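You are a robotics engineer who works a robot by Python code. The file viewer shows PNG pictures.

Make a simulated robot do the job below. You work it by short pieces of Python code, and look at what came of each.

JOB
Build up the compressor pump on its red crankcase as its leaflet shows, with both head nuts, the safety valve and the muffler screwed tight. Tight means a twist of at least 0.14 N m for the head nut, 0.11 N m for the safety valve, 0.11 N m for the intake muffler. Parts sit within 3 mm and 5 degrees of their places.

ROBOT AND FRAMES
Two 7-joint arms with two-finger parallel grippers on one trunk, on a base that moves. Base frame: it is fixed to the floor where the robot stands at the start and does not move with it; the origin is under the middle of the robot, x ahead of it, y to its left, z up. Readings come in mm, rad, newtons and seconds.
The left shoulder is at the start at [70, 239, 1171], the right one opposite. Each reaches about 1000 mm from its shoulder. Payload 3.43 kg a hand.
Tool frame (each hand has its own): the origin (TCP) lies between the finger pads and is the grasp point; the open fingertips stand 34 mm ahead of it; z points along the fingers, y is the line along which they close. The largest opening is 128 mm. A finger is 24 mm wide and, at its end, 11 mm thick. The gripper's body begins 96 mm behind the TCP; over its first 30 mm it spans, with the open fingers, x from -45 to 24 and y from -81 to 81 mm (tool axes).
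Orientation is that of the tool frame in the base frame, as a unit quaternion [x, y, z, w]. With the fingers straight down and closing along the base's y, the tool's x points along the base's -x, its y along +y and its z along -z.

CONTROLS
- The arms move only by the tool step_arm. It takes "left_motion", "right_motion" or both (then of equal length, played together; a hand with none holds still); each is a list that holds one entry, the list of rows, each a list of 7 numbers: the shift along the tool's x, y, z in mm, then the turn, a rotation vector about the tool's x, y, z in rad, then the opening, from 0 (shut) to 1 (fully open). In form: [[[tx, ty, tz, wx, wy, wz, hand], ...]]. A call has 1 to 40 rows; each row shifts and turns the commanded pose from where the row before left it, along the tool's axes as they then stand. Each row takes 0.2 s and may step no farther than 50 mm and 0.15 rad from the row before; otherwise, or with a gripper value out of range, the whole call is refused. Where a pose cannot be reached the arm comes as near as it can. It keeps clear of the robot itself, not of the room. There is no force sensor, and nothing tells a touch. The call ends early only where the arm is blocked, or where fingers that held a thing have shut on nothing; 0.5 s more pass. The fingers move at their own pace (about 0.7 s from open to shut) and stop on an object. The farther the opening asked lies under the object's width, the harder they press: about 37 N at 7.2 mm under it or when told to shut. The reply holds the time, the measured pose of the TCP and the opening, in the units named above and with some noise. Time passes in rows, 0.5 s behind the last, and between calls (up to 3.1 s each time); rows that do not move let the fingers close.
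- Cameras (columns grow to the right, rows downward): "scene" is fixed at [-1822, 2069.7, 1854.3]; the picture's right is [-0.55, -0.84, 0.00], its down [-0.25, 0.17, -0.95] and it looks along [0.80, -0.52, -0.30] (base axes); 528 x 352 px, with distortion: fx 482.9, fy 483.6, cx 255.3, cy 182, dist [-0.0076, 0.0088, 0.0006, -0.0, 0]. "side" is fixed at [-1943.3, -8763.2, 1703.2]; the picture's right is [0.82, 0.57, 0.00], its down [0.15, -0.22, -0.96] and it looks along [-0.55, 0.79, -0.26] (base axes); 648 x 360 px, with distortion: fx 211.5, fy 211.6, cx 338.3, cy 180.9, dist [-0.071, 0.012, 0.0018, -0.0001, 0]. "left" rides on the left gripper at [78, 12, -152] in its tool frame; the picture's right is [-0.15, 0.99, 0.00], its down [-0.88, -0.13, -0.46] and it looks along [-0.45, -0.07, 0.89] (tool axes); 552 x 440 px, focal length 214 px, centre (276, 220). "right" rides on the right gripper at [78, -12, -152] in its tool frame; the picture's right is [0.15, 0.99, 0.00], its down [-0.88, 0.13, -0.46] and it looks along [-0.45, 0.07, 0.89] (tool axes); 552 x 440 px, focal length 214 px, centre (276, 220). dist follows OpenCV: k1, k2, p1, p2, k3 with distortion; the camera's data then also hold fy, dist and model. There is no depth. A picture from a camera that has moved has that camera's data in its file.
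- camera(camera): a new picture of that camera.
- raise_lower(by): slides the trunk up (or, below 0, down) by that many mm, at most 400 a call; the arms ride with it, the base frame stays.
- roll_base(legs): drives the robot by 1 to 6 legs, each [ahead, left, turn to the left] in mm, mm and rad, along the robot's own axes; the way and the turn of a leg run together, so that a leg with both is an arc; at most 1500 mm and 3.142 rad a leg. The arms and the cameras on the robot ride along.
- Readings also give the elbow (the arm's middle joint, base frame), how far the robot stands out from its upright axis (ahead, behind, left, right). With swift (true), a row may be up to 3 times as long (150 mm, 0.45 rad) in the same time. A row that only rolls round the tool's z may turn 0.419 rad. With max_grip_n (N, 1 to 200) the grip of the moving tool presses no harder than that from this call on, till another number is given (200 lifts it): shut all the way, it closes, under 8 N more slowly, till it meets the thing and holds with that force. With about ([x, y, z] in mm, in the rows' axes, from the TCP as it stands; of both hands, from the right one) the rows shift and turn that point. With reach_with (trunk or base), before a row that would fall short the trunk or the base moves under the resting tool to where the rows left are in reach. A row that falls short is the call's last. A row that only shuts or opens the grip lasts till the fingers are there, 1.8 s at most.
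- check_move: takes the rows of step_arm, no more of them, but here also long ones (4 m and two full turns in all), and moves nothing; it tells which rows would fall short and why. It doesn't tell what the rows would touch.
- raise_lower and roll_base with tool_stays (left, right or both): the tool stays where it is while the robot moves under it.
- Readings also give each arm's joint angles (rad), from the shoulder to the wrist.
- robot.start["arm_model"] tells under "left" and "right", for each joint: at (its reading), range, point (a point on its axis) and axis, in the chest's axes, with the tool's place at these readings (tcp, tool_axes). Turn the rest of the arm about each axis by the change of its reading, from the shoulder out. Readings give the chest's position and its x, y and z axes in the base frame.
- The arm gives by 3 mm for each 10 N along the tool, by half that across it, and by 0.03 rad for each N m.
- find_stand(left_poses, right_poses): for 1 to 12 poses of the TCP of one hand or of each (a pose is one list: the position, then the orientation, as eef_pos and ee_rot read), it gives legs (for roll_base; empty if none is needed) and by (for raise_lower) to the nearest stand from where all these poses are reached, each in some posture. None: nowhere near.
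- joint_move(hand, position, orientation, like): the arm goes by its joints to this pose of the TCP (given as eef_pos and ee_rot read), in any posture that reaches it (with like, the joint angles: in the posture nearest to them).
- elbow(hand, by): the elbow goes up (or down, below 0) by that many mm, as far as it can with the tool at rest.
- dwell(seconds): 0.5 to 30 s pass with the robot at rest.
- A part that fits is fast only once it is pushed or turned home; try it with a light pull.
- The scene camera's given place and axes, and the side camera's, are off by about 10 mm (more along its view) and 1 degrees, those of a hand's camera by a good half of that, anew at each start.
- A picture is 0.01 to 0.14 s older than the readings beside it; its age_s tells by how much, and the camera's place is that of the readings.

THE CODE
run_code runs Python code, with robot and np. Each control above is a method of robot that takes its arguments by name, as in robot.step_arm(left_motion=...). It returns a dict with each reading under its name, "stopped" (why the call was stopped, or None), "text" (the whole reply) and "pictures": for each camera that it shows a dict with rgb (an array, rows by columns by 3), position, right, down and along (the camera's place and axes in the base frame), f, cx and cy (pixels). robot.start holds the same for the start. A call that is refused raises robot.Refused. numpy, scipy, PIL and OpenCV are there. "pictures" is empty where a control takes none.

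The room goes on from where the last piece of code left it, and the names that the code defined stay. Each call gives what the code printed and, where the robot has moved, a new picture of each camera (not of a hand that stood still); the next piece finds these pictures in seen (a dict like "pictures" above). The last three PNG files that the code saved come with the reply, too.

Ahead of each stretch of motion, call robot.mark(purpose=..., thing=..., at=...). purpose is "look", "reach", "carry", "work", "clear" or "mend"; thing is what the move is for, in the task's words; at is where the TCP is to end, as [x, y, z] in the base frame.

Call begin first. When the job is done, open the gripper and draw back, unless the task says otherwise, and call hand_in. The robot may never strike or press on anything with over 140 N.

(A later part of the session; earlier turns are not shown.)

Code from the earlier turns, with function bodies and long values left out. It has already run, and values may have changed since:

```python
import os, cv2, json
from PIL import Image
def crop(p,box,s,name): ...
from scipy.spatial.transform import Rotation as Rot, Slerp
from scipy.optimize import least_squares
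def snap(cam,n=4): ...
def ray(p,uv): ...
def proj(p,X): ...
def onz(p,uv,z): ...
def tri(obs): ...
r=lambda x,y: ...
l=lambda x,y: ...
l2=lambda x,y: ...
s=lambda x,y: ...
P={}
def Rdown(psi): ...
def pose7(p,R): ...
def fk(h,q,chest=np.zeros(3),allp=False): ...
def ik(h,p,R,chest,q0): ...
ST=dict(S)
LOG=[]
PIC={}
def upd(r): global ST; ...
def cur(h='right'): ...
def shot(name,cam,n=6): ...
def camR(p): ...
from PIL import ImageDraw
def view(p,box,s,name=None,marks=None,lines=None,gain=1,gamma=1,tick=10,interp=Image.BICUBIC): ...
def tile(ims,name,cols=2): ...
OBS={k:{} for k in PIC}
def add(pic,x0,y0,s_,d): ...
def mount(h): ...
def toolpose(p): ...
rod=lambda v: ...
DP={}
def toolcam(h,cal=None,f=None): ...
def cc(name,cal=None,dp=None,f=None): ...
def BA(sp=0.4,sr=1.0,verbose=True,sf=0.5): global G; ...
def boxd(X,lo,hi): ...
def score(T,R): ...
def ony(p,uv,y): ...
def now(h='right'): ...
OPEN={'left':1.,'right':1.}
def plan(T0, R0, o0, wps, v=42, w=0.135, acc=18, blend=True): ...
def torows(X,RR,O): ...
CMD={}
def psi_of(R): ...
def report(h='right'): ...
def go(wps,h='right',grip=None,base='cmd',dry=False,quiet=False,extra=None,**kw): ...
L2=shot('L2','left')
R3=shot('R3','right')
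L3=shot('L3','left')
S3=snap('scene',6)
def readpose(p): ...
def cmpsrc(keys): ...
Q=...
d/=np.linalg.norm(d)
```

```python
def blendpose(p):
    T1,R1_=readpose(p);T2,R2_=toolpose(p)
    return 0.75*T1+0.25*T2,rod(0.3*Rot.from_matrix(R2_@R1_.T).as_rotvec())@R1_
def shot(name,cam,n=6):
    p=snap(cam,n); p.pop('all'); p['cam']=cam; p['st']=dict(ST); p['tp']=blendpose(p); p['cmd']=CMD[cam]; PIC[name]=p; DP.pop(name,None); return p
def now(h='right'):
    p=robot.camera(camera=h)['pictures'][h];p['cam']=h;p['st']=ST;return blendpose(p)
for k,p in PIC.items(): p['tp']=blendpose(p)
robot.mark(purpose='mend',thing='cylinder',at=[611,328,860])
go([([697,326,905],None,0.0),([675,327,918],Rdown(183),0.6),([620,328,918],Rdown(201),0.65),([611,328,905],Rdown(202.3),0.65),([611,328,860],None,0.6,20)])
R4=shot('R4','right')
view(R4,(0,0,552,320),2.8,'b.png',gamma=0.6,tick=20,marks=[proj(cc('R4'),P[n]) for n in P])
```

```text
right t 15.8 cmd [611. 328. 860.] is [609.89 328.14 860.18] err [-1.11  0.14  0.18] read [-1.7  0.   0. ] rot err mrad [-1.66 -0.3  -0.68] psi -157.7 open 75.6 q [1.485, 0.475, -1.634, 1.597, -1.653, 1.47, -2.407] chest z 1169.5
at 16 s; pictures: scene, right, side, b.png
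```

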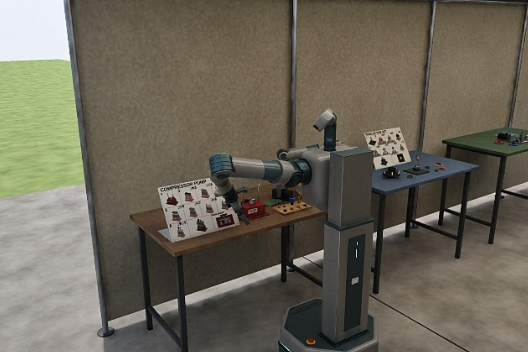

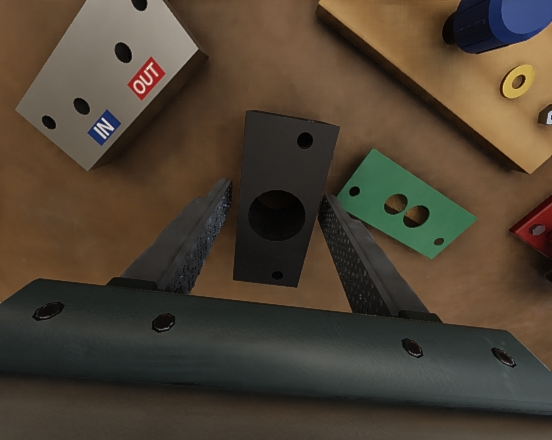

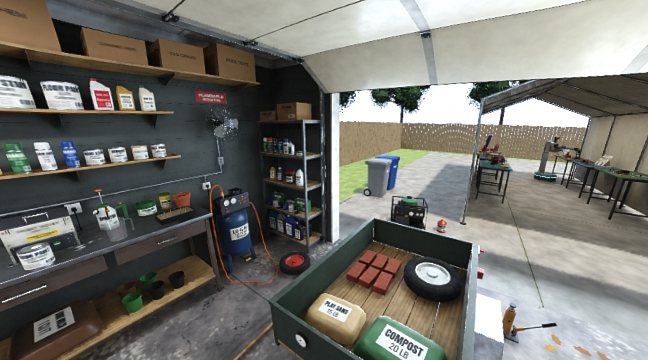

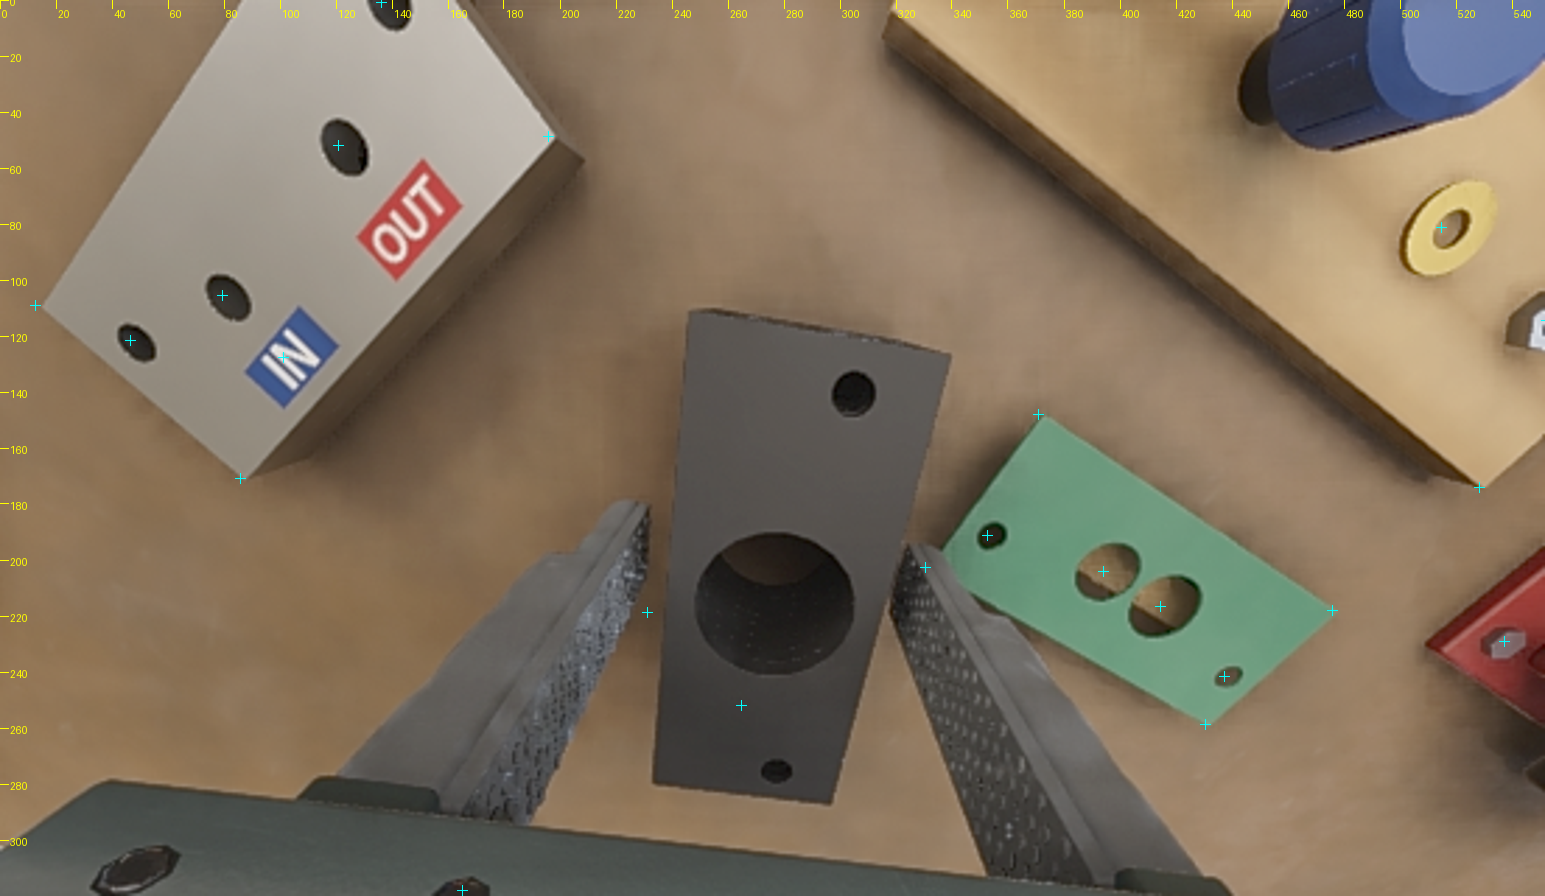

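```python
def grip(o,n=None,h='right',quiet=False):
    os_=list(np.atleast_1d(o))
    a={h+'_motion':[[[0,0,0,0,0,0,float(x)] for x in os_]]}
    if n: a['max_grip_n']=n
    r=upd(robot.step_arm(**a));OPEN[h]=float(os_[-1])
    if not quiet: report(h)
    return r
robot.mark(purpose='reach',thing='cylinder',at=[611,328,860])
grip(0.34,25)
R5=shot('R5','right')
add('R4',0,0,2.8,dict(head_out=(345,147.5),head_in=(229,297.5),head_h2=(137,343),head_c=(246,479),head_c4=(42,307),head_c2=(556,138),gask_c2=(1044,414),gask_c=(1338,610),gask_c4=(1209,725),gask_h2=(992,535),gask_h=(1228.5,676.5),gask_s=(1108,572.5),gask_b=(1165,607),washer2=(1450,229),tray3=(1484,487),bolt1=(1506,642)))
BA(sp=0.7,sr=1.5,verbose=['head','gask','tray','cyl','stud','washer','cc'])
cmpsrc(['R2','R3','R4'])
```

```text
right t 17.2 cmd [611. 328. 860.] is [610.13 327.66 860.45] err [-0.87 -0.34  0.45] read [-1.5 -0.3  0.2] rot err mrad [-2.4   1.69 -0.59] psi -157.7 open 55.9 q [1.485, 0.475, -1.634, 1.595, -1.651, 1.47, -2.41] chest z 1169.5
cost 1002.880543948048 341
CAL {'left': array([ 3.66,  6.74, -4.2 ,  2.08, -1.  , -2.5 ]), 'right': array([-1.15,  0.69, 20.09, -2.82,  2.94, -6.72])} {'left': np.float64(214.36112754201008), 'right': np.float64(214.21682784888415)} sd [0.26 0.4  0.81 1.34 1.23 1.14 0.22 0.39 0.72 1.52 1.08 0.96 0.39 0.35] G [  21.58 -102.7    29.7    54.17   33.59   11.61]
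L0 [ 0.83 -0.36  0.31 -1.67  0.2   0.45] rms 0.26 [('bolt1', array([-0.1,  1.6])), ('stud_top', array([0.2, 0.7]))]
R0 [ 0.31  0.44  0.54 -1.14 -0.42 -1.38] rms 0.43 [('head_c', array([ 1. , -0.1])), ('bolt1', array([-2.4,  1.2])), ('bolt2', array([-0.8,  0. ])), ('bolt3', array([-1.7,  0.5])), ('head_c4', array([-0.3,  0.8]))]
L1 [ 0.29  0.23 -0.07  1.6  -0.1   0.2 ] rms 0.36 [('bolt1', array([1.7, 1. ])), ('head_c2', array([-1.1, -0.5]))]
R1 [ 0.4  -0.43 -0.44 -1.64 -1.7  -0.08] rms 0.27 [('bolt1', array([-0.9,  1.1])), ('cc_top2', array([ 0.8, -0.1])), ('gask_c4', array([-0.9,  0. ]))]
R2 [-0.41 -0.2  -0.3   0.02  1.02  0.47] rms 0.12 []
L2 [-0.7   0.96 -0.63 -0.38 -0.96 -0.09] rms 0.54 [('head_c', array([-0.1,  1.1])), ('bolt1', array([-0.2,  2.3])), ('bolt3', array([1.7, 0.9]))]
R3 [-1.31  0.41  0.17  1.16  0.05  0.16] rms 0.10 []
R4 [ 0.19 -1.18  0.4   1.17  0.89  0.69] rms 16.66 [('bolt1', array([ 71.1, -61.9]))]
tray1 [358.8  279.65 813.78] [0.59 0.6  0.83]
tray2 [352.05 499.76 813.75] [0.55 0.54 0.83]
tray3 [481.23 503.05 813.82] [0.54 0.49 0.83]
washer1 [386.96 315.39 822.11] [0.58 0.58 1.02]
washer2 [448.47 428.33 815.78] [0.52 0.48 0.85]
gask_c [531.32 501.99 813.88] [0.54 0.53 0.82]
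gask_h [568.26 492.35 813.88] [0.52 0.5  0.82]
cyl_h [640.94 336.39 857.7 ] [0.55 0.47 0.91]
head_c [668.56 183.79 823.77] [0.62 0.58 0.9 ]
stud_base [478.55 598.72 874.75] [0.58 0.56 0.86]
stud_top [477.04 598.16 987.05] [0.63 0.56 0.82]
cc_top1 [433.37 582.73 870.81] [0.54 0.54 0.88]
cc_top2 [507.79 585.2  871.99] [0.83 1.22 1.5 ]
gask_s [561.29 425.25 813.88] [0.52 0.46 0.82]
gask_b [560.53 451.09 813.87] [0.52 0.47 0.82]
gask_h2 [571.28 384.4  813.88] [0.51 0.43 0.82]
gask_c2 [535.12 372.77 813.84] [0.51 0.45 0.82]
gask_c3 [590.59 374.38 813.87] [0.52 0.44 0.82]
gask_c4 [586.61 503.64 813.85] [0.53 0.54 0.83]
head_h1 [545.25 192.33 823.8 ] [0.77 0.75 0.89]
head_out [575.   190.11 823.81] [0.56 0.54 0.89]
head_in [621.42 172.19 823.8 ] [0.58 0.57 0.89]
head_h2 [644.99 153.31 823.81] [0.61 0.62 0.89]
head_c1 [527.11 180.09 823.82] [0.89 0.82 0.9 ]
head_c2 [548.36 230.88 823.79] [0.54 0.48 0.89]
head_c4 [648.48 131.7  823.8 ] [0.62 0.67 0.9 ]
cyl_c1 [628.12 300.96 857.66] [0.55 0.51 0.91]
cyl_c3 [759.99 348.84 857.67] [0.81 0.56 0.91]
cyl_c4 [756.84 293.48 857.68] [0.79 0.56 0.91]
cyl_h2 [748.65 330.28 857.67] [0.77 0.56 0.91]
R2 cam [ 0.88  0.52  0.16 -1.13  0.33 -1.56] read [ 0.25  0.09  0.34  0.46 -1.6  -0.01] fk [-2.45 -1.26  1.28  0.82 -3.39  0.09] cmd [-0.55  1.77  0.74 -1.43  2.45 -3.59]
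R3 cam [ 1.3   2.47  0.18 -0.07  3.02 -0.97] read [ 1.31 -1.37 -0.28 -1.63 -1.36  0.19] fk [-1.59 -1.41  1.57  2.   -4.04 -0.87] cmd [ 0.21  0.53 -1.18 -1.69 -3.36  0.83]
R4 cam [ 1.58  1.58  0.14 -0.47 -0.7  -0.64] read [-0.78  1.04 -0.58 -1.47 -0.97 -0.7 ] fk [-2.36 -1.35  0.77  0.38 -3.09 -1.59] cmd [ 0.92  1.04 -0.58  0.5  -0.59 -0.01]
at 17 s; pictures: scene, right, side
```

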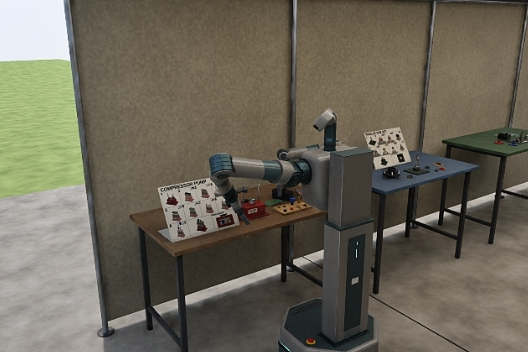

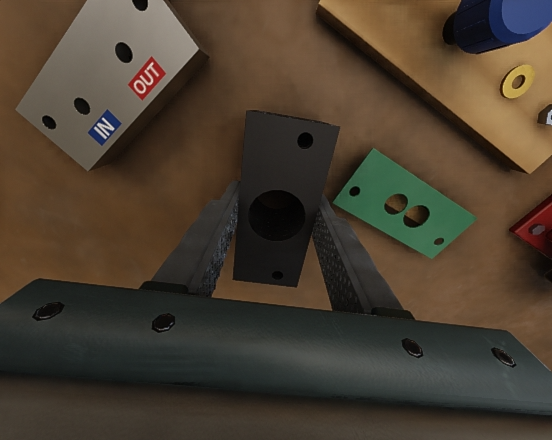

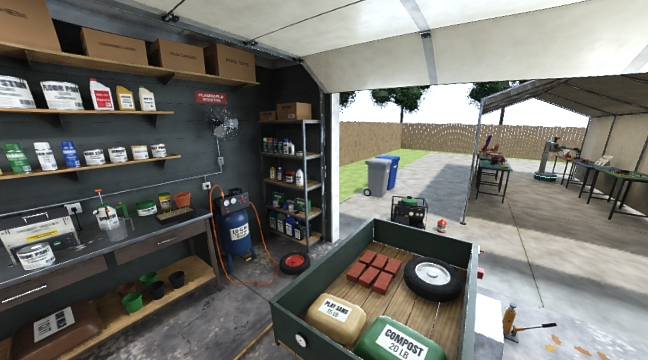

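```python
OBS['R4']['bolt2']=OBS['R4'].pop('bolt1')
BA(sp=0.7,sr=1.5,verbose=['cyl','stud','cc','tray'])
from scipy.ndimage import map_coordinates, gaussian_filter1d
def samp(p,X,order=3):
    uv=proj(p,X);a=np.asarray(p['rgb'],float)
    return np.stack([map_coordinates(a[...,k],[uv[...,1]-0.5,uv[...,0]-0.5],order=order,mode='nearest') for k in range(3)],-1)
def circ(p,c,r,dr=2.0,it=3,ang=(0,360),sign=0,fixr=False):
    c=np.array(c,float);th=np.radians(np.linspace(*ang,48,endpoint=False));D=np.c_[np.cos(th),np.sin(th),0*th];r0=r
    for _ in range(it):
        rs=np.linspace(max(0.2,r-dr),r+dr,41);I=samp(p,c+D[:,None]*rs[None,:,None]);g=np.gradient(I,axis=1)
        g=np.linalg.norm(g,axis=2) if sign==0 else sign*g.sum(2)
        g=gaussian_filter1d(g,1.5,axis=1);E=c+D*rs[g.argmax(1)][:,None]
        s_=least_squares(lambda x:np.r_[np.hypot(E[:,0]-x[0],E[:,1]-x[1])-(r0 if fixr else x[2])],[c[0],c[1],r],loss='cauchy',f_scale=0.2)
        c[:2]=s_.x[:2];r=s_.x[2];dr=max(1.0,dr*0.7)
    return c,round(float(r),2),round(float(np.median(np.abs(s_.fun))),2)
def tcam(name):
    t=toolcam(PIC[name]['cam']);t['rgb']=PIC[name]['rgb'];return t
def ortho(p,c,hx,hy,s=10,name=None,circles=(),gamma=1,ex=(0,-1,0),ey=(-1,0,0)):
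    # picture right = ex, picture down = ey
    ex=np.array(ex,float);ey=np.array(ey,float);c=np.array(c,float)
    u=(np.arange(int(2*hx*s))+0.5)/s-hx;v=(np.arange(int(2*hy*s))+0.5)/s-hy
    X=c+u[None,:,None]*ex+v[:,None,None]*ey;uv=(proj(p,X)-0.5).astype(np.float32)
    a=cv2.remap(np.asarray(p['rgb']),uv[...,0],uv[...,1],cv2.INTER_CUBIC)
    im=Image.fromarray((255*(a/255.)**gamma).astype(np.uint8));d=ImageDraw.Draw(im)
    for q,r in circles:
        x=((np.array(q)-c)@ex+hx)*s;y=((np.array(q)-c)@ey+hy)*s;d.ellipse([x-r*s,y-r*s,x+r*s,y+r*s],outline='cyan')
    for k in range(-int(hx//5)*5,int(hx)+1,5): d.line([((k+hx)*s,0),((k+hx)*s,8)],fill='yellow');d.text(((k+hx)*s+2,8),str(k),fill='yellow')
    for k in range(-int(hy//5)*5,int(hy)+1,5): d.line([(0,(k+hy)*s),(8,(k+hy)*s)],fill='yellow');d.text((10,(k+hy)*s-4),str(k) if abs(ey[2])<0.9 else '%g'%(c[2]+k*ey[2]),fill='yellow')
    if name: im.save(name)
    return im
t5=tcam('R5');zt_=cc('R4')['T'][2]-P['cyl_h'][2];print(zt_)
H=[circ(t5,onz(t5,uv,zt_),4.7,sign=1) for uv in[(305,141),(277.5,275)]];print(H,np.linalg.norm(H[0][0]-H[1][0]))
print(circ(t5,onz(t5,(277,217),zt_),20))
print([onz(t5,np.array(q)/2.8,zt_) for q in[(689,311),(951,354),(831,805),(652,783)]])
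cl=cc('L2');print('stud2',onz(cl,OBS['L2']['stud2_base'],P['stud_base'][2]),onz(cl,OBS['L2']['stud2_top'],P['stud_top'][2]))
d=P['bolt3']-P['bolt1'];print(np.degrees(np.arctan2(d[1],d[0])))
o,dd=ray(cl,OBS['L2']['stud2_top']);print(ony(cl,OBS['L2']['stud2_top'],P['stud_top'][1]+107.8),ony(cl,OBS['L2']['stud2_base'],P['stud_base'][1]+107.8))
```

```text
cost 118.95343282614995 341
CAL {'left': array([ 3.55,  6.37, -3.92,  0.9 , -0.65, -2.24]), 'right': array([-0.99,  0.38, 20.27, -4.12,  1.99, -6.06])} {'left': np.float64(214.31837603822646), 'right': np.float64(214.1367769354432)} sd [0.26 0.38 0.77 1.33 1.21 1.12 0.21 0.37 0.67 1.47 1.02 0.94 0.38 0.34] G [  21.96 -102.6    29.57   53.93   33.74   11.62]
L0 [ 0.64 -0.25  0.49 -1.18  0.27  0.1 ] rms 0.17 []
R0 [ 0.09  0.26  0.49 -0.07  0.38 -0.74] rms 0.24 [('head_c', array([ 0.9, -0.2])), ('stud_top', array([-0.2, -0.8])), ('head_c4', array([-0.3,  0.7]))]
L1 [ 0.2   0.14 -0.16  1.75  0.26  0.34] rms 0.23 [('head_c2', array([-1. , -0.5]))]
R1 [ 0.25 -0.31 -0.46 -0.75 -1.27  0.51] rms 0.22 [('cc_top2', array([ 0.8, -0.1])), ('gask_c4', array([-1. ,  0.1]))]
R2 [-0.28 -0.06 -0.31 -0.14  0.79  0.08] rms 0.12 []
L2 [-0.5   0.47 -0.49 -0.09 -1.38  0.41] rms 0.21 [('head_c', array([-0.2,  0.8]))]
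R3 [-1.04  0.5   0.17  1.12  0.02 -0.13] rms 0.09 []
R4 [ 0.43 -0.88  0.27  0.17 -0.32 -0.35] rms 0.11 []
tray1 [358.89 279.98 813.52] [0.58 0.58 0.77]
tray2 [352.25 500.   813.51] [0.53 0.51 0.77]
tray3 [481.98 503.03 813.54] [0.52 0.47 0.76]
cyl_h [641.21 336.58 857.4 ] [0.55 0.46 0.85]
stud_base [478.56 598.87 874.98] [0.57 0.53 0.82]
stud_top [476.79 598.32 987.01] [0.58 0.53 0.76]
cc_top1 [433.39 582.96 871.01] [0.53 0.51 0.83]
cc_top2 [507.92 585.43 872.22] [0.82 1.21 1.46]
cyl_c1 [628.32 301.16 857.35] [0.54 0.49 0.85]
cyl_c3 [760.4  348.88 857.37] [0.8  0.55 0.86]
cyl_c4 [757.2  293.45 857.37] [0.78 0.55 0.86]
cyl_h2 [749.03 330.32 857.37] [0.75 0.54 0.86]
3.051671814258725
[(array([53.47,  8.98,  3.05]), 4.79, 0.04), (array([-54.35,   9.  ,   3.05]), 4.71, 0.06)] 107.82155465896246
(array([-0.4 , -0.05,  3.05]), 20.51, 0.09)
[array([ 64.09, -28.01,   3.05]), array([64.5 , 27.29,  3.05]), array([-65.14,  27.64,   3.05]), array([-64.7 , -27.65,   3.05])]
stud2 [472.2  708.94 874.98] [477.14 705.26 987.01]
91.58289689533088
[475.63 706.12 987.41] [476.21 706.67 872.1 ]
at 17 s; pictures: none, as the robot has not moved
```

```python
robot.mark(purpose='carry',thing='cylinder',at=[467,652.6,930])
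go([([611,328,915],None,None,35),([590,380,1010],Rdown(175),None),([535,500,1072],Rdown(128),None),([470,645,1068],Rdown(92.5),None),([467,652.6,1057],Rdown(91.5),None,15)])
R6=shot('R6','right');L6=shot('L6','left')
view(R6,(100,40,460,320),4,'a.png',gamma=0.6,tick=20,marks=[proj(cc('R6'),P[n]) for n in P])
view(L6,(0,0,260,225),5,'b.png',gamma=0.7,marks=list(OBS['L2'].values()))
```

```text
right t 22.0 cmd [ 467.   652.6 1057. ] is [ 466.57  652.51 1057.33] err [-0.43 -0.09  0.33] read [-0.8 -0.4  0.4] rot err mrad [-2.72 -3.32  1.64] psi 91.6 open 55.9 q [1.854, -0.176, -1.562, 1.426, -1.295, 1.571, -0.002] chest z 1168.4
at 22 s; pictures: scene, right, side, a.png, b.png
```

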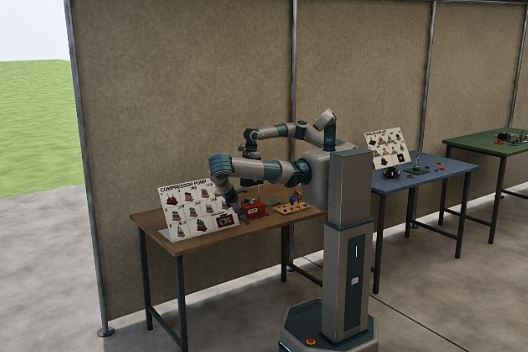

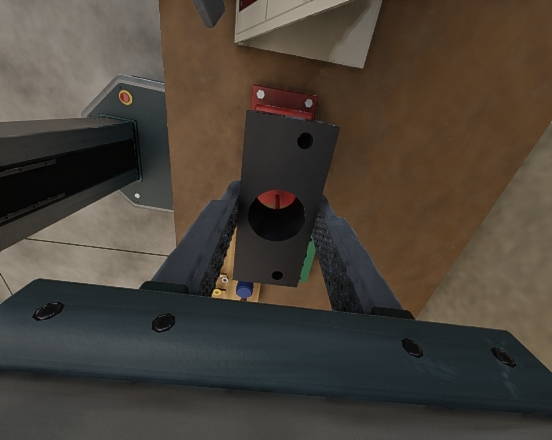

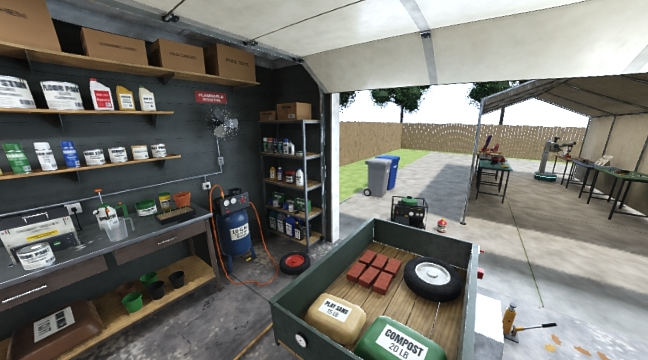

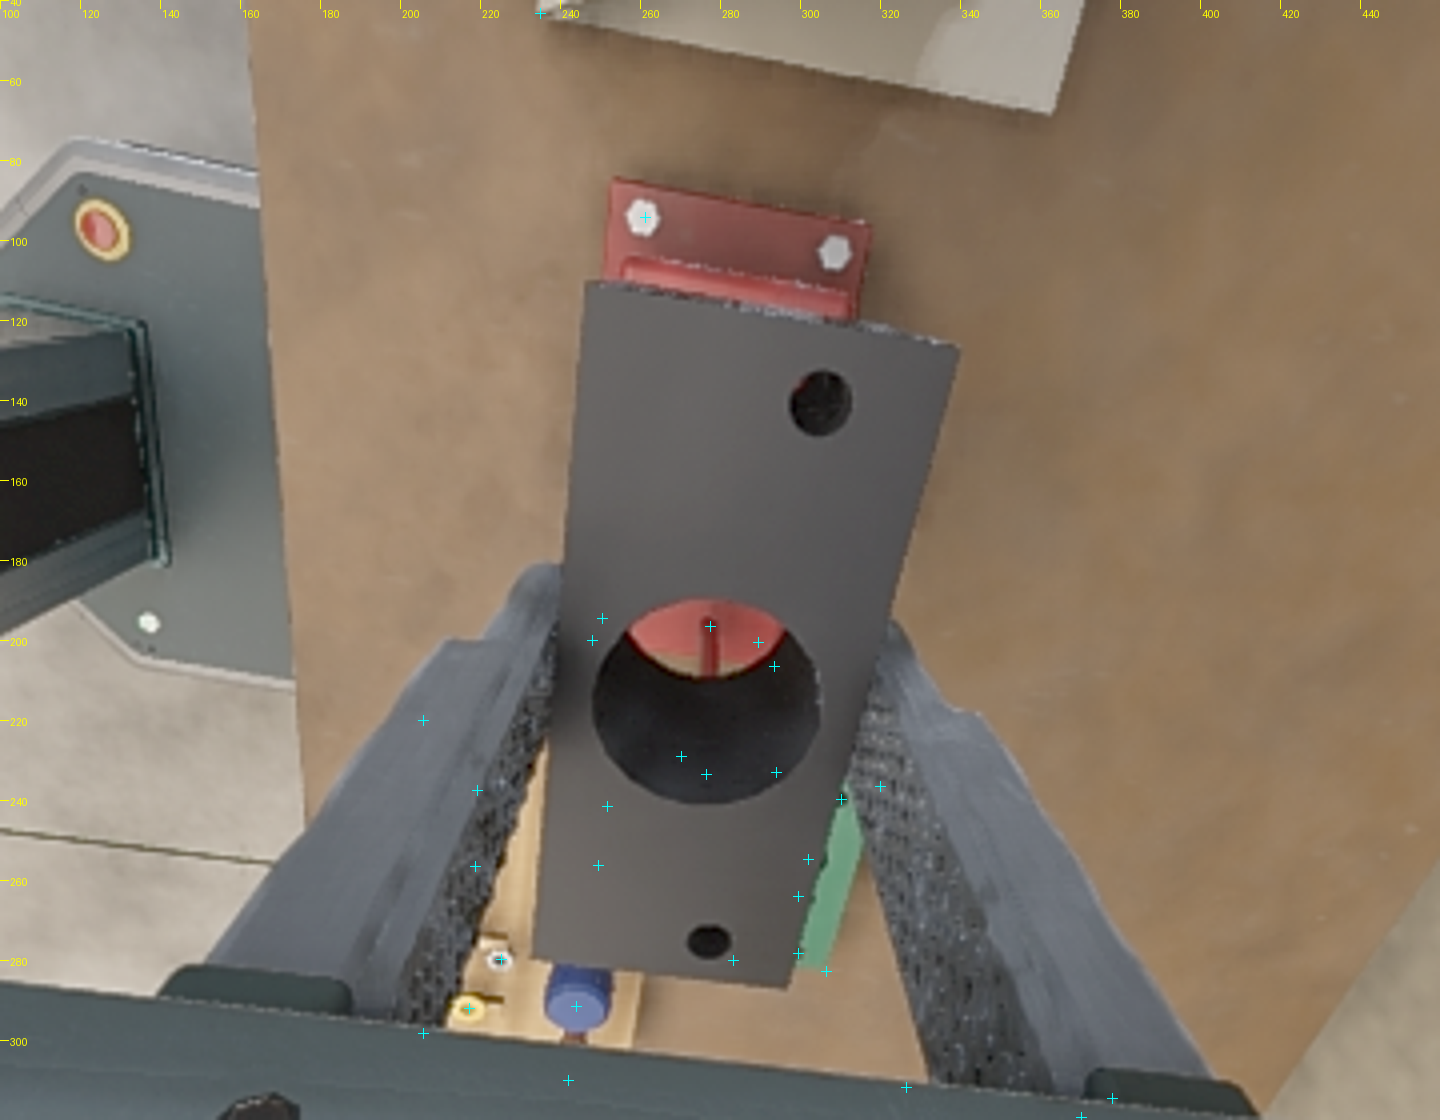

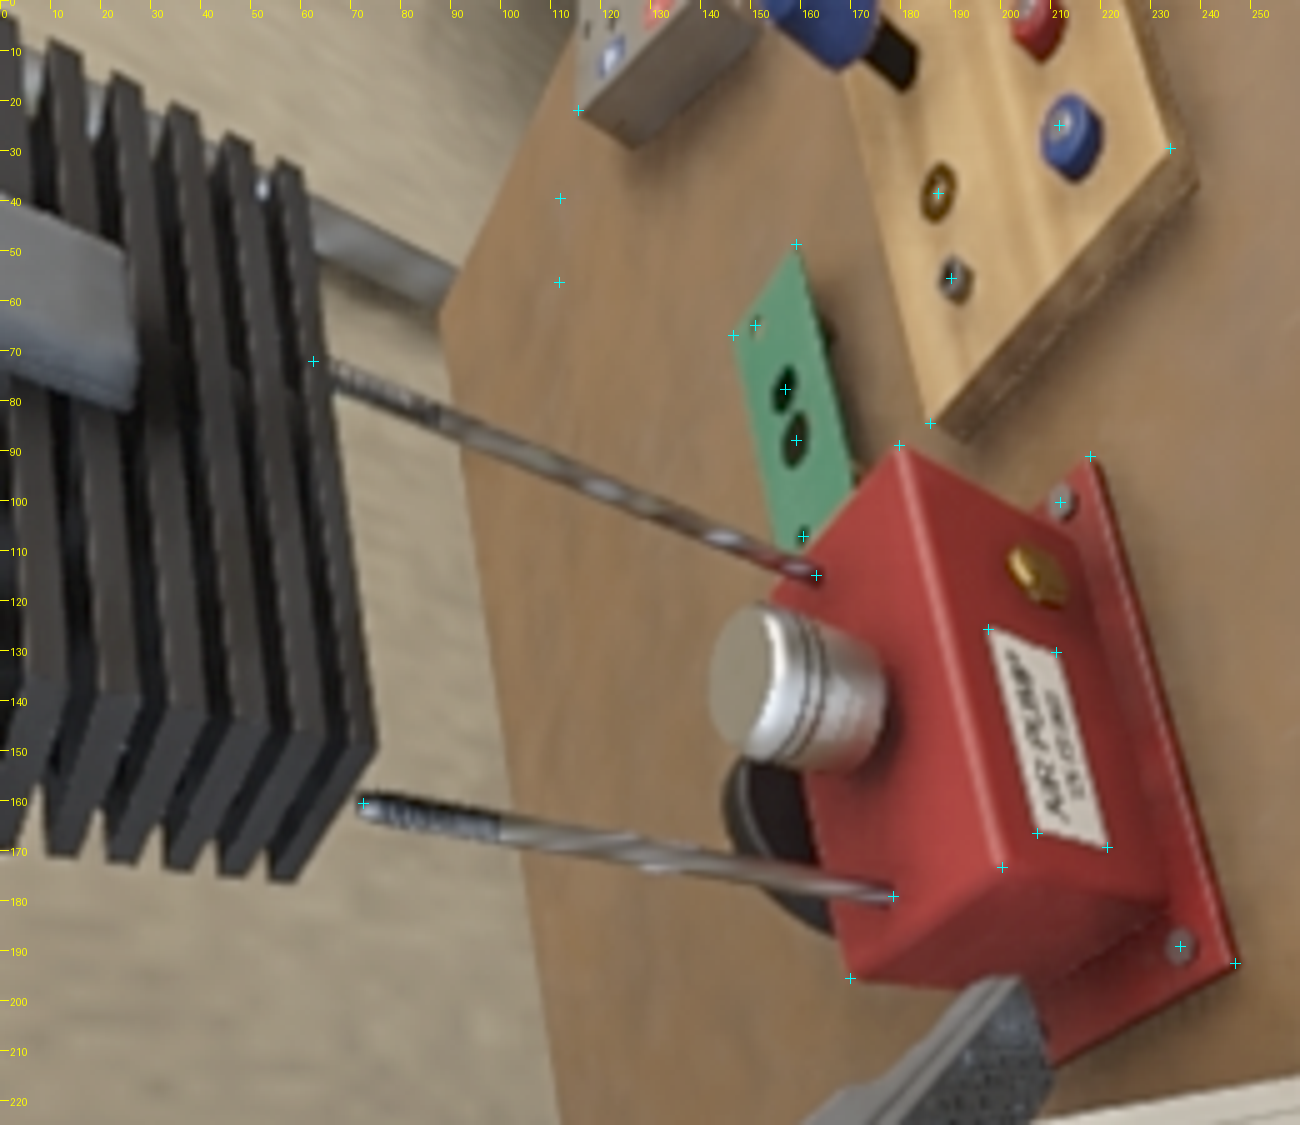

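```python
add('R6',100,40,4,dict(bolt3=(643,217),bolt4=(834.5,252),cc_b2=(612,177),nut1=(499,960),washer1=(466,1008),muff=(575,1006),stud_base=(709,624)))
OBS['R1']['stud_base']=np.array([90+1016/4.5,90+549/4.5]);OBS['L2']['stud_base']=np.array([50+678/6,690/6])
BA(sp=0.7,sr=1.5,verbose=['stud','cc','bolt'])
def obs(name):
    c=dict(cc('L2'));c['rgb']=PIC[name]['rgb'];return c
c6=cc('R6');o6=obs('L6');print(c6['T'],psi_of(c6['R']),c6['R'][:,2]*1000)
W=lambda c,X:c['T']+np.array(X,float)@c['R'].T
cs=[(64.2,-27.8),(64.4,27.6),(-65,27.7),(-64.9,-27.7)]
ln=[proj(o6,W(c6,[(x,y,20),(x,y,59)])) for x,y in cs]+[proj(o6,W(c6,[(x,y,59) for x,y in cs+cs[:1]]))]+[proj(o6,W(c6,[(x,9,59),(x,9,186)])) for x in(53.5,-54.35)]
view(o6,(20,15,190,190),7.5,'a.png',gamma=0.6,lines=ln)
print(W(c6,[(53.5,9,59),(-54.35,9,59)]))
view(c6,(240,180,310,230),14,'b.png',gamma=0.7,lines=[proj(c6,W(c6,[(-54.35,9,59),(-54.35,9,186)]))])
```

```text
cost 120.49030608967777 352
CAL {'left': array([ 3.55,  6.49, -3.95,  1.42, -0.5 , -2.45]), 'right': array([-1.06,  0.48, 20.26, -3.68,  2.57, -6.23])} {'left': np.float64(214.2810311191335), 'right': np.float64(214.15294012263348)} sd [0.26 0.37 0.77 1.26 1.19 1.11 0.2  0.36 0.68 1.29 0.96 0.93 0.37 0.33] G [  21.84 -102.62   29.59   53.98   33.7    11.61]
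L0 [ 0.63 -0.2   0.54 -1.2   0.26  0.07] rms 0.17 []
R0 [ 0.13  0.22  0.53 -0.16  0.3  -0.9 ] rms 0.24 [('head_c', array([ 0.9, -0.1])), ('stud_top', array([-0.2, -0.8])), ('head_c4', array([-0.3,  0.7]))]
L1 [ 0.14  0.21 -0.15  1.6   0.37  0.32] rms 0.23 [('head_c2', array([-1. , -0.5]))]
R1 [ 0.17 -0.32 -0.35 -0.99 -1.36  0.38] rms 0.22 [('cc_top2', array([ 0.8, -0. ])), ('gask_c4', array([-0.9,  0.1]))]
R2 [-0.39  0.02 -0.36 -0.14  0.82 -0.05] rms 0.12 []
L2 [-0.55  0.56 -0.59 -0.02 -1.12  0.5 ] rms 0.21 [('head_c', array([-0.2,  0.9]))]
R3 [-1.2   0.61  0.12  1.05  0.   -0.29] rms 0.09 []
R4 [ 0.29 -0.78  0.26  0.2  -0.33 -0.41] rms 0.11 []
R6 [ 0.42 -0.37  0.02  0.15 -0.65  0.77] rms 0.10 []
bolt1 [432.69 568.64 809.29] [0.52 0.51 0.79]
bolt2 [508.13 569.99 809.27] [0.5  0.56 0.79]
bolt3 [428.   734.43 809.33] [0.56 0.51 0.79]
stud_base [478.55 599.29 875.23] [0.48 0.46 0.8 ]
stud_top [476.66 598.55 986.96] [0.55 0.51 0.77]
cc_top1 [433.22 583.11 871.03] [0.49 0.49 0.82]
cc_top2 [507.7  585.56 872.32] [0.8  1.21 1.47]
cc_b2 [413.72 745.34 803.16] [0.63 0.55 1.05]
[ 466.99  652.14 1057.35] 91.63739795007751 [   3.98   -2.56 -999.99]
[[474.7  705.73 998.24]
 [477.78 597.92 998.53]]
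at 22 s; pictures: a.png, b.png
```

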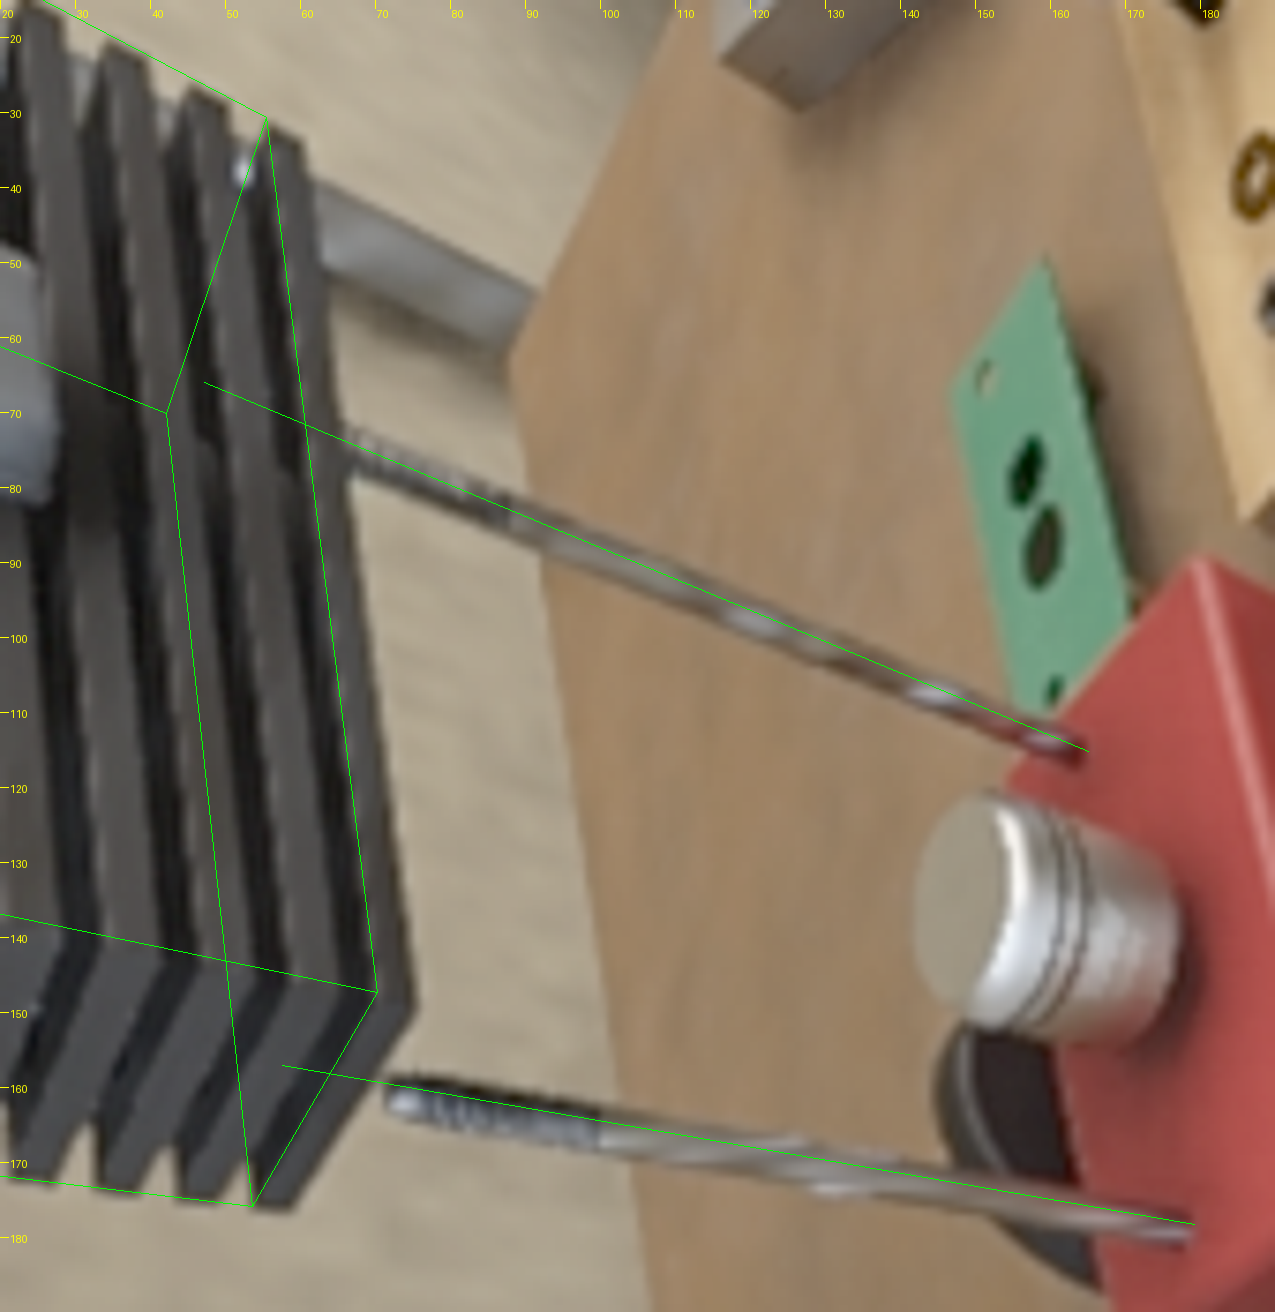

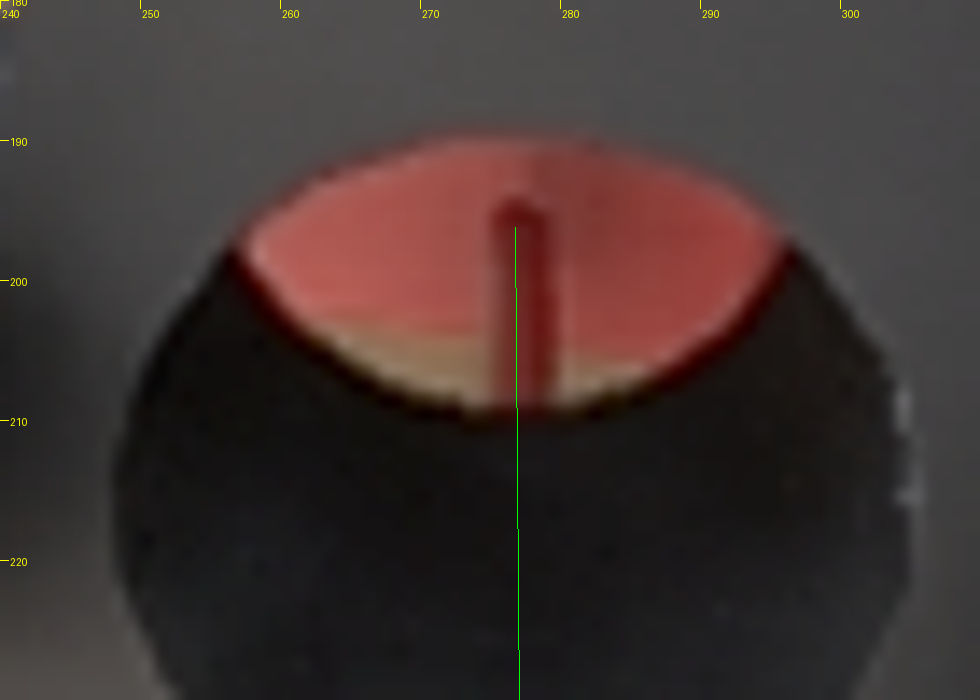

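```python
go([([467.1,653.2,1052],None,None,6),([467.1,653.2,1036],None,None,6)])
R7=shot('R7','right');L7=shot('L7','left')
t=tcam('R7');print([circ(t,h[0],4.7,sign=1) for h in H])
view(L7,(20,15,190,200),5,'a.png',gamma=0.6)
```

```text
right t 23.5 cmd [ 467.1  653.2 1036. ] is [ 466.54  653.22 1037.91] err [-0.56  0.02  1.91] read [-1.  -0.5  1.9] rot err mrad [-2.49 -3.19  1.77] psi 91.6 open 55.9 q [1.827, -0.175, -1.585, 1.443, -1.318, 1.546, 0.009] chest z 1168.4
[(array([53.35,  8.98,  3.05]), 4.8, 0.05), (array([-54.44,   8.92,   3.05]), 4.71, 0.05)]
at 23 s; pictures: scene, right, side, a.png
```

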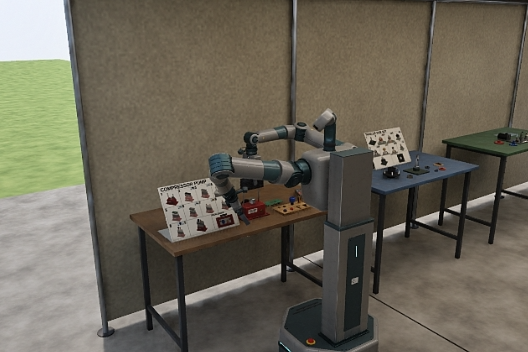

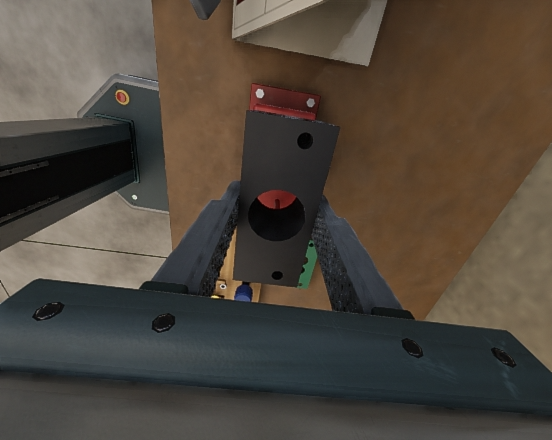

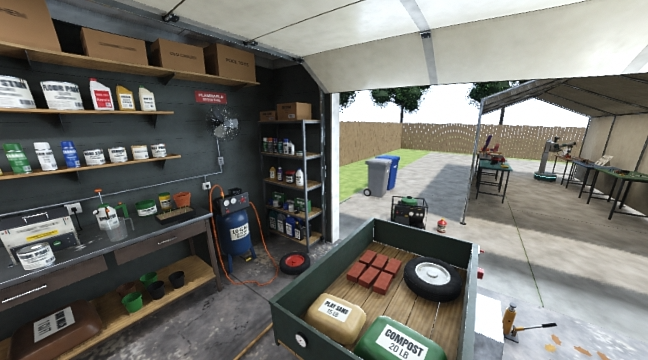

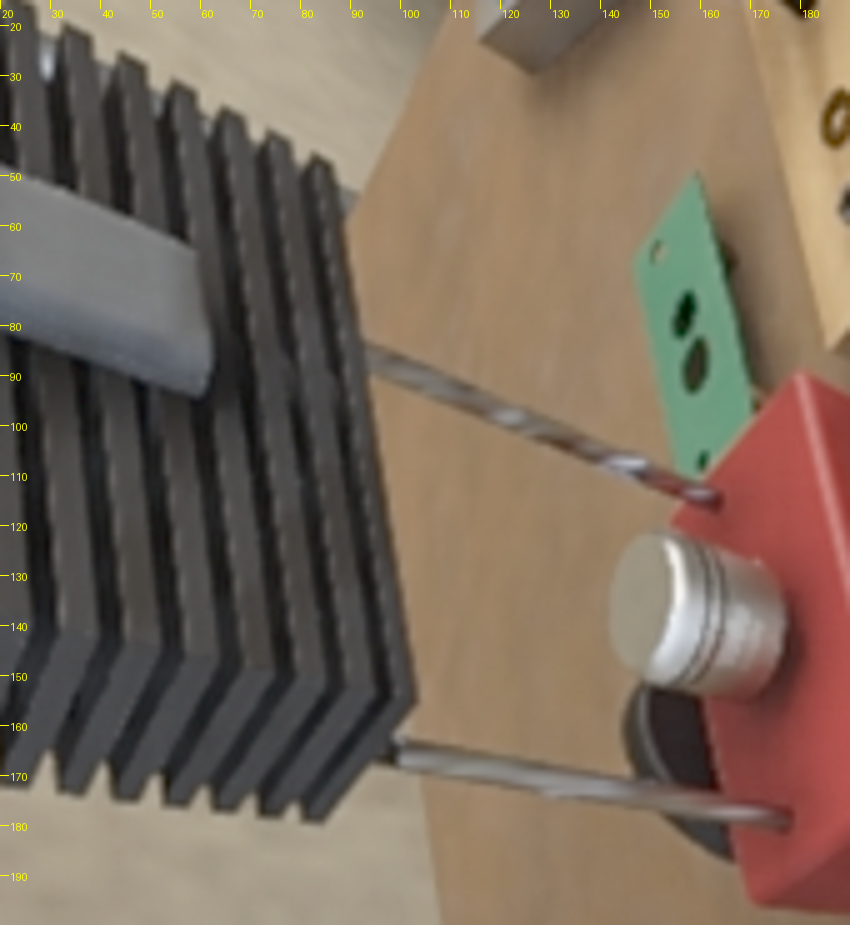

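```python
go([([467.5,653.3,960],None,None,14)])
R8=shot('R8','right');L8=shot('L8','left')
t=tcam('R8');print(circ(t,[-0.4,0,zt_],20.5))
view(L8,(50,50,220,210),5,'a.png',gamma=0.6);view(R8,(200,40,380,320),4,'b.png',gamma=0.6)
```

```text
right t 25.1 cmd [467.5 653.3 960. ] is [466.78 652.84 961.5 ] err [-0.72 -0.46  1.5 ] read [-0.8 -0.8  1.8] rot err mrad [-2.74 -2.88  2.22] psi 91.6 open 55.9 q [1.726, -0.18, -1.672, 1.478, -1.412, 1.461, 0.035] chest z 1168.5
(array([-0.57, -0.1 ,  3.05]), 20.55, 0.1)
at 25 s; pictures: scene, right, side, a.png, b.png
```

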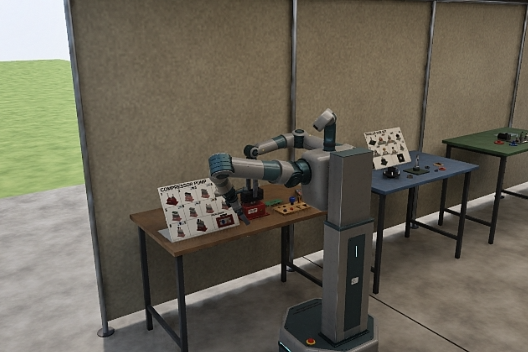

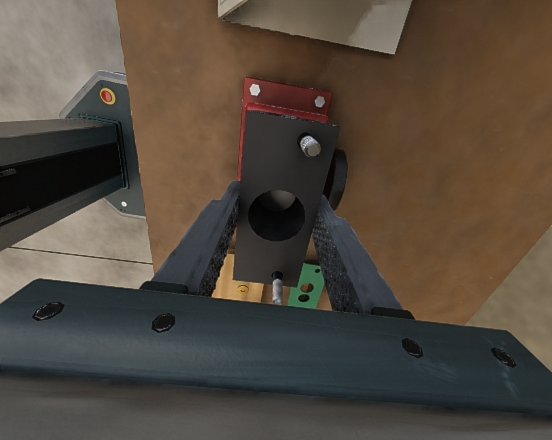

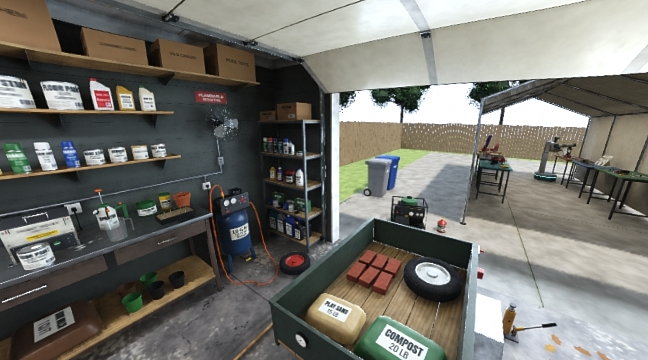

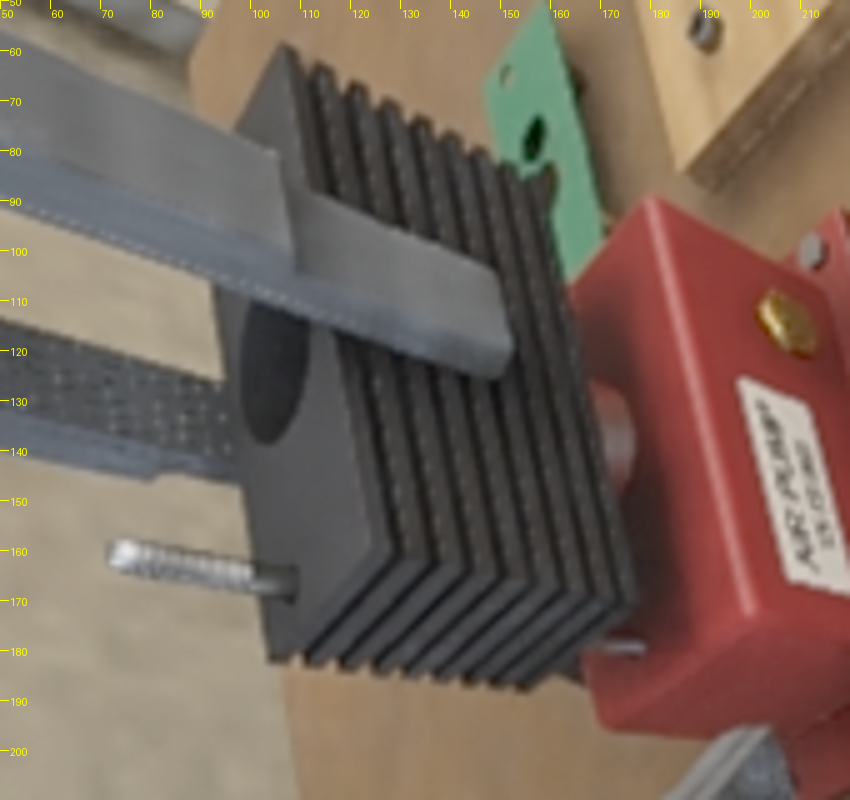

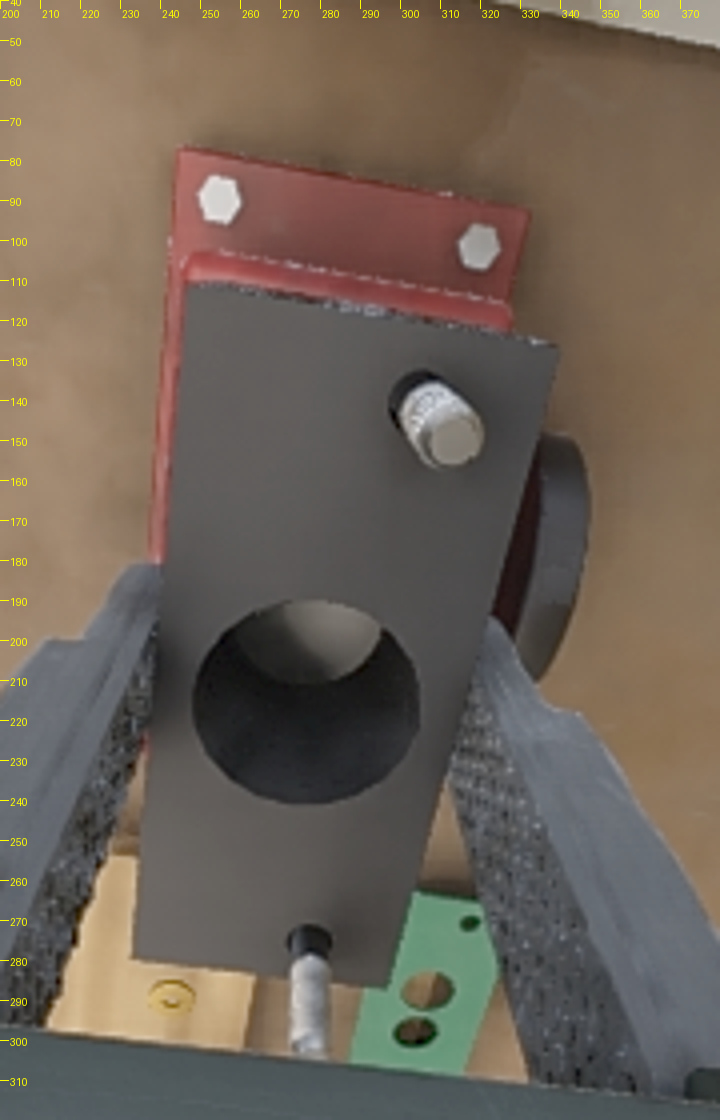

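```python
go([([467.5,653.3,942],None,None,10),([467.5,653.3,933],None,None,4)])
R9=shot('R9','right');L9=shot('L9','left')
t=tcam('R9');print(circ(t,[-0.4,0,zt_],20.5))
view(L9,(50,50,220,210),6,'a.png',gamma=0.6);view(R9,(200,50,380,320),5,'b.png',gamma=0.6,marks=[proj(cc('R9'),P[n]) for n in P])
```

```text
right t 26.6 cmd [467.5 653.3 933. ] is [466.94 651.91 936.38] err [-0.56 -1.39  3.38] read [-0.6 -1.5  3.2] rot err mrad [-1.17 -1.04  0.26] psi 91.5 open 55.9 q [1.696, -0.182, -1.705, 1.48, -1.435, 1.426, 0.038] chest z 1169.9
(array([-0.52, -0.06,  3.05]), 20.58, 0.1)
at 27 s; pictures: scene, right, side, a.png, b.png
```

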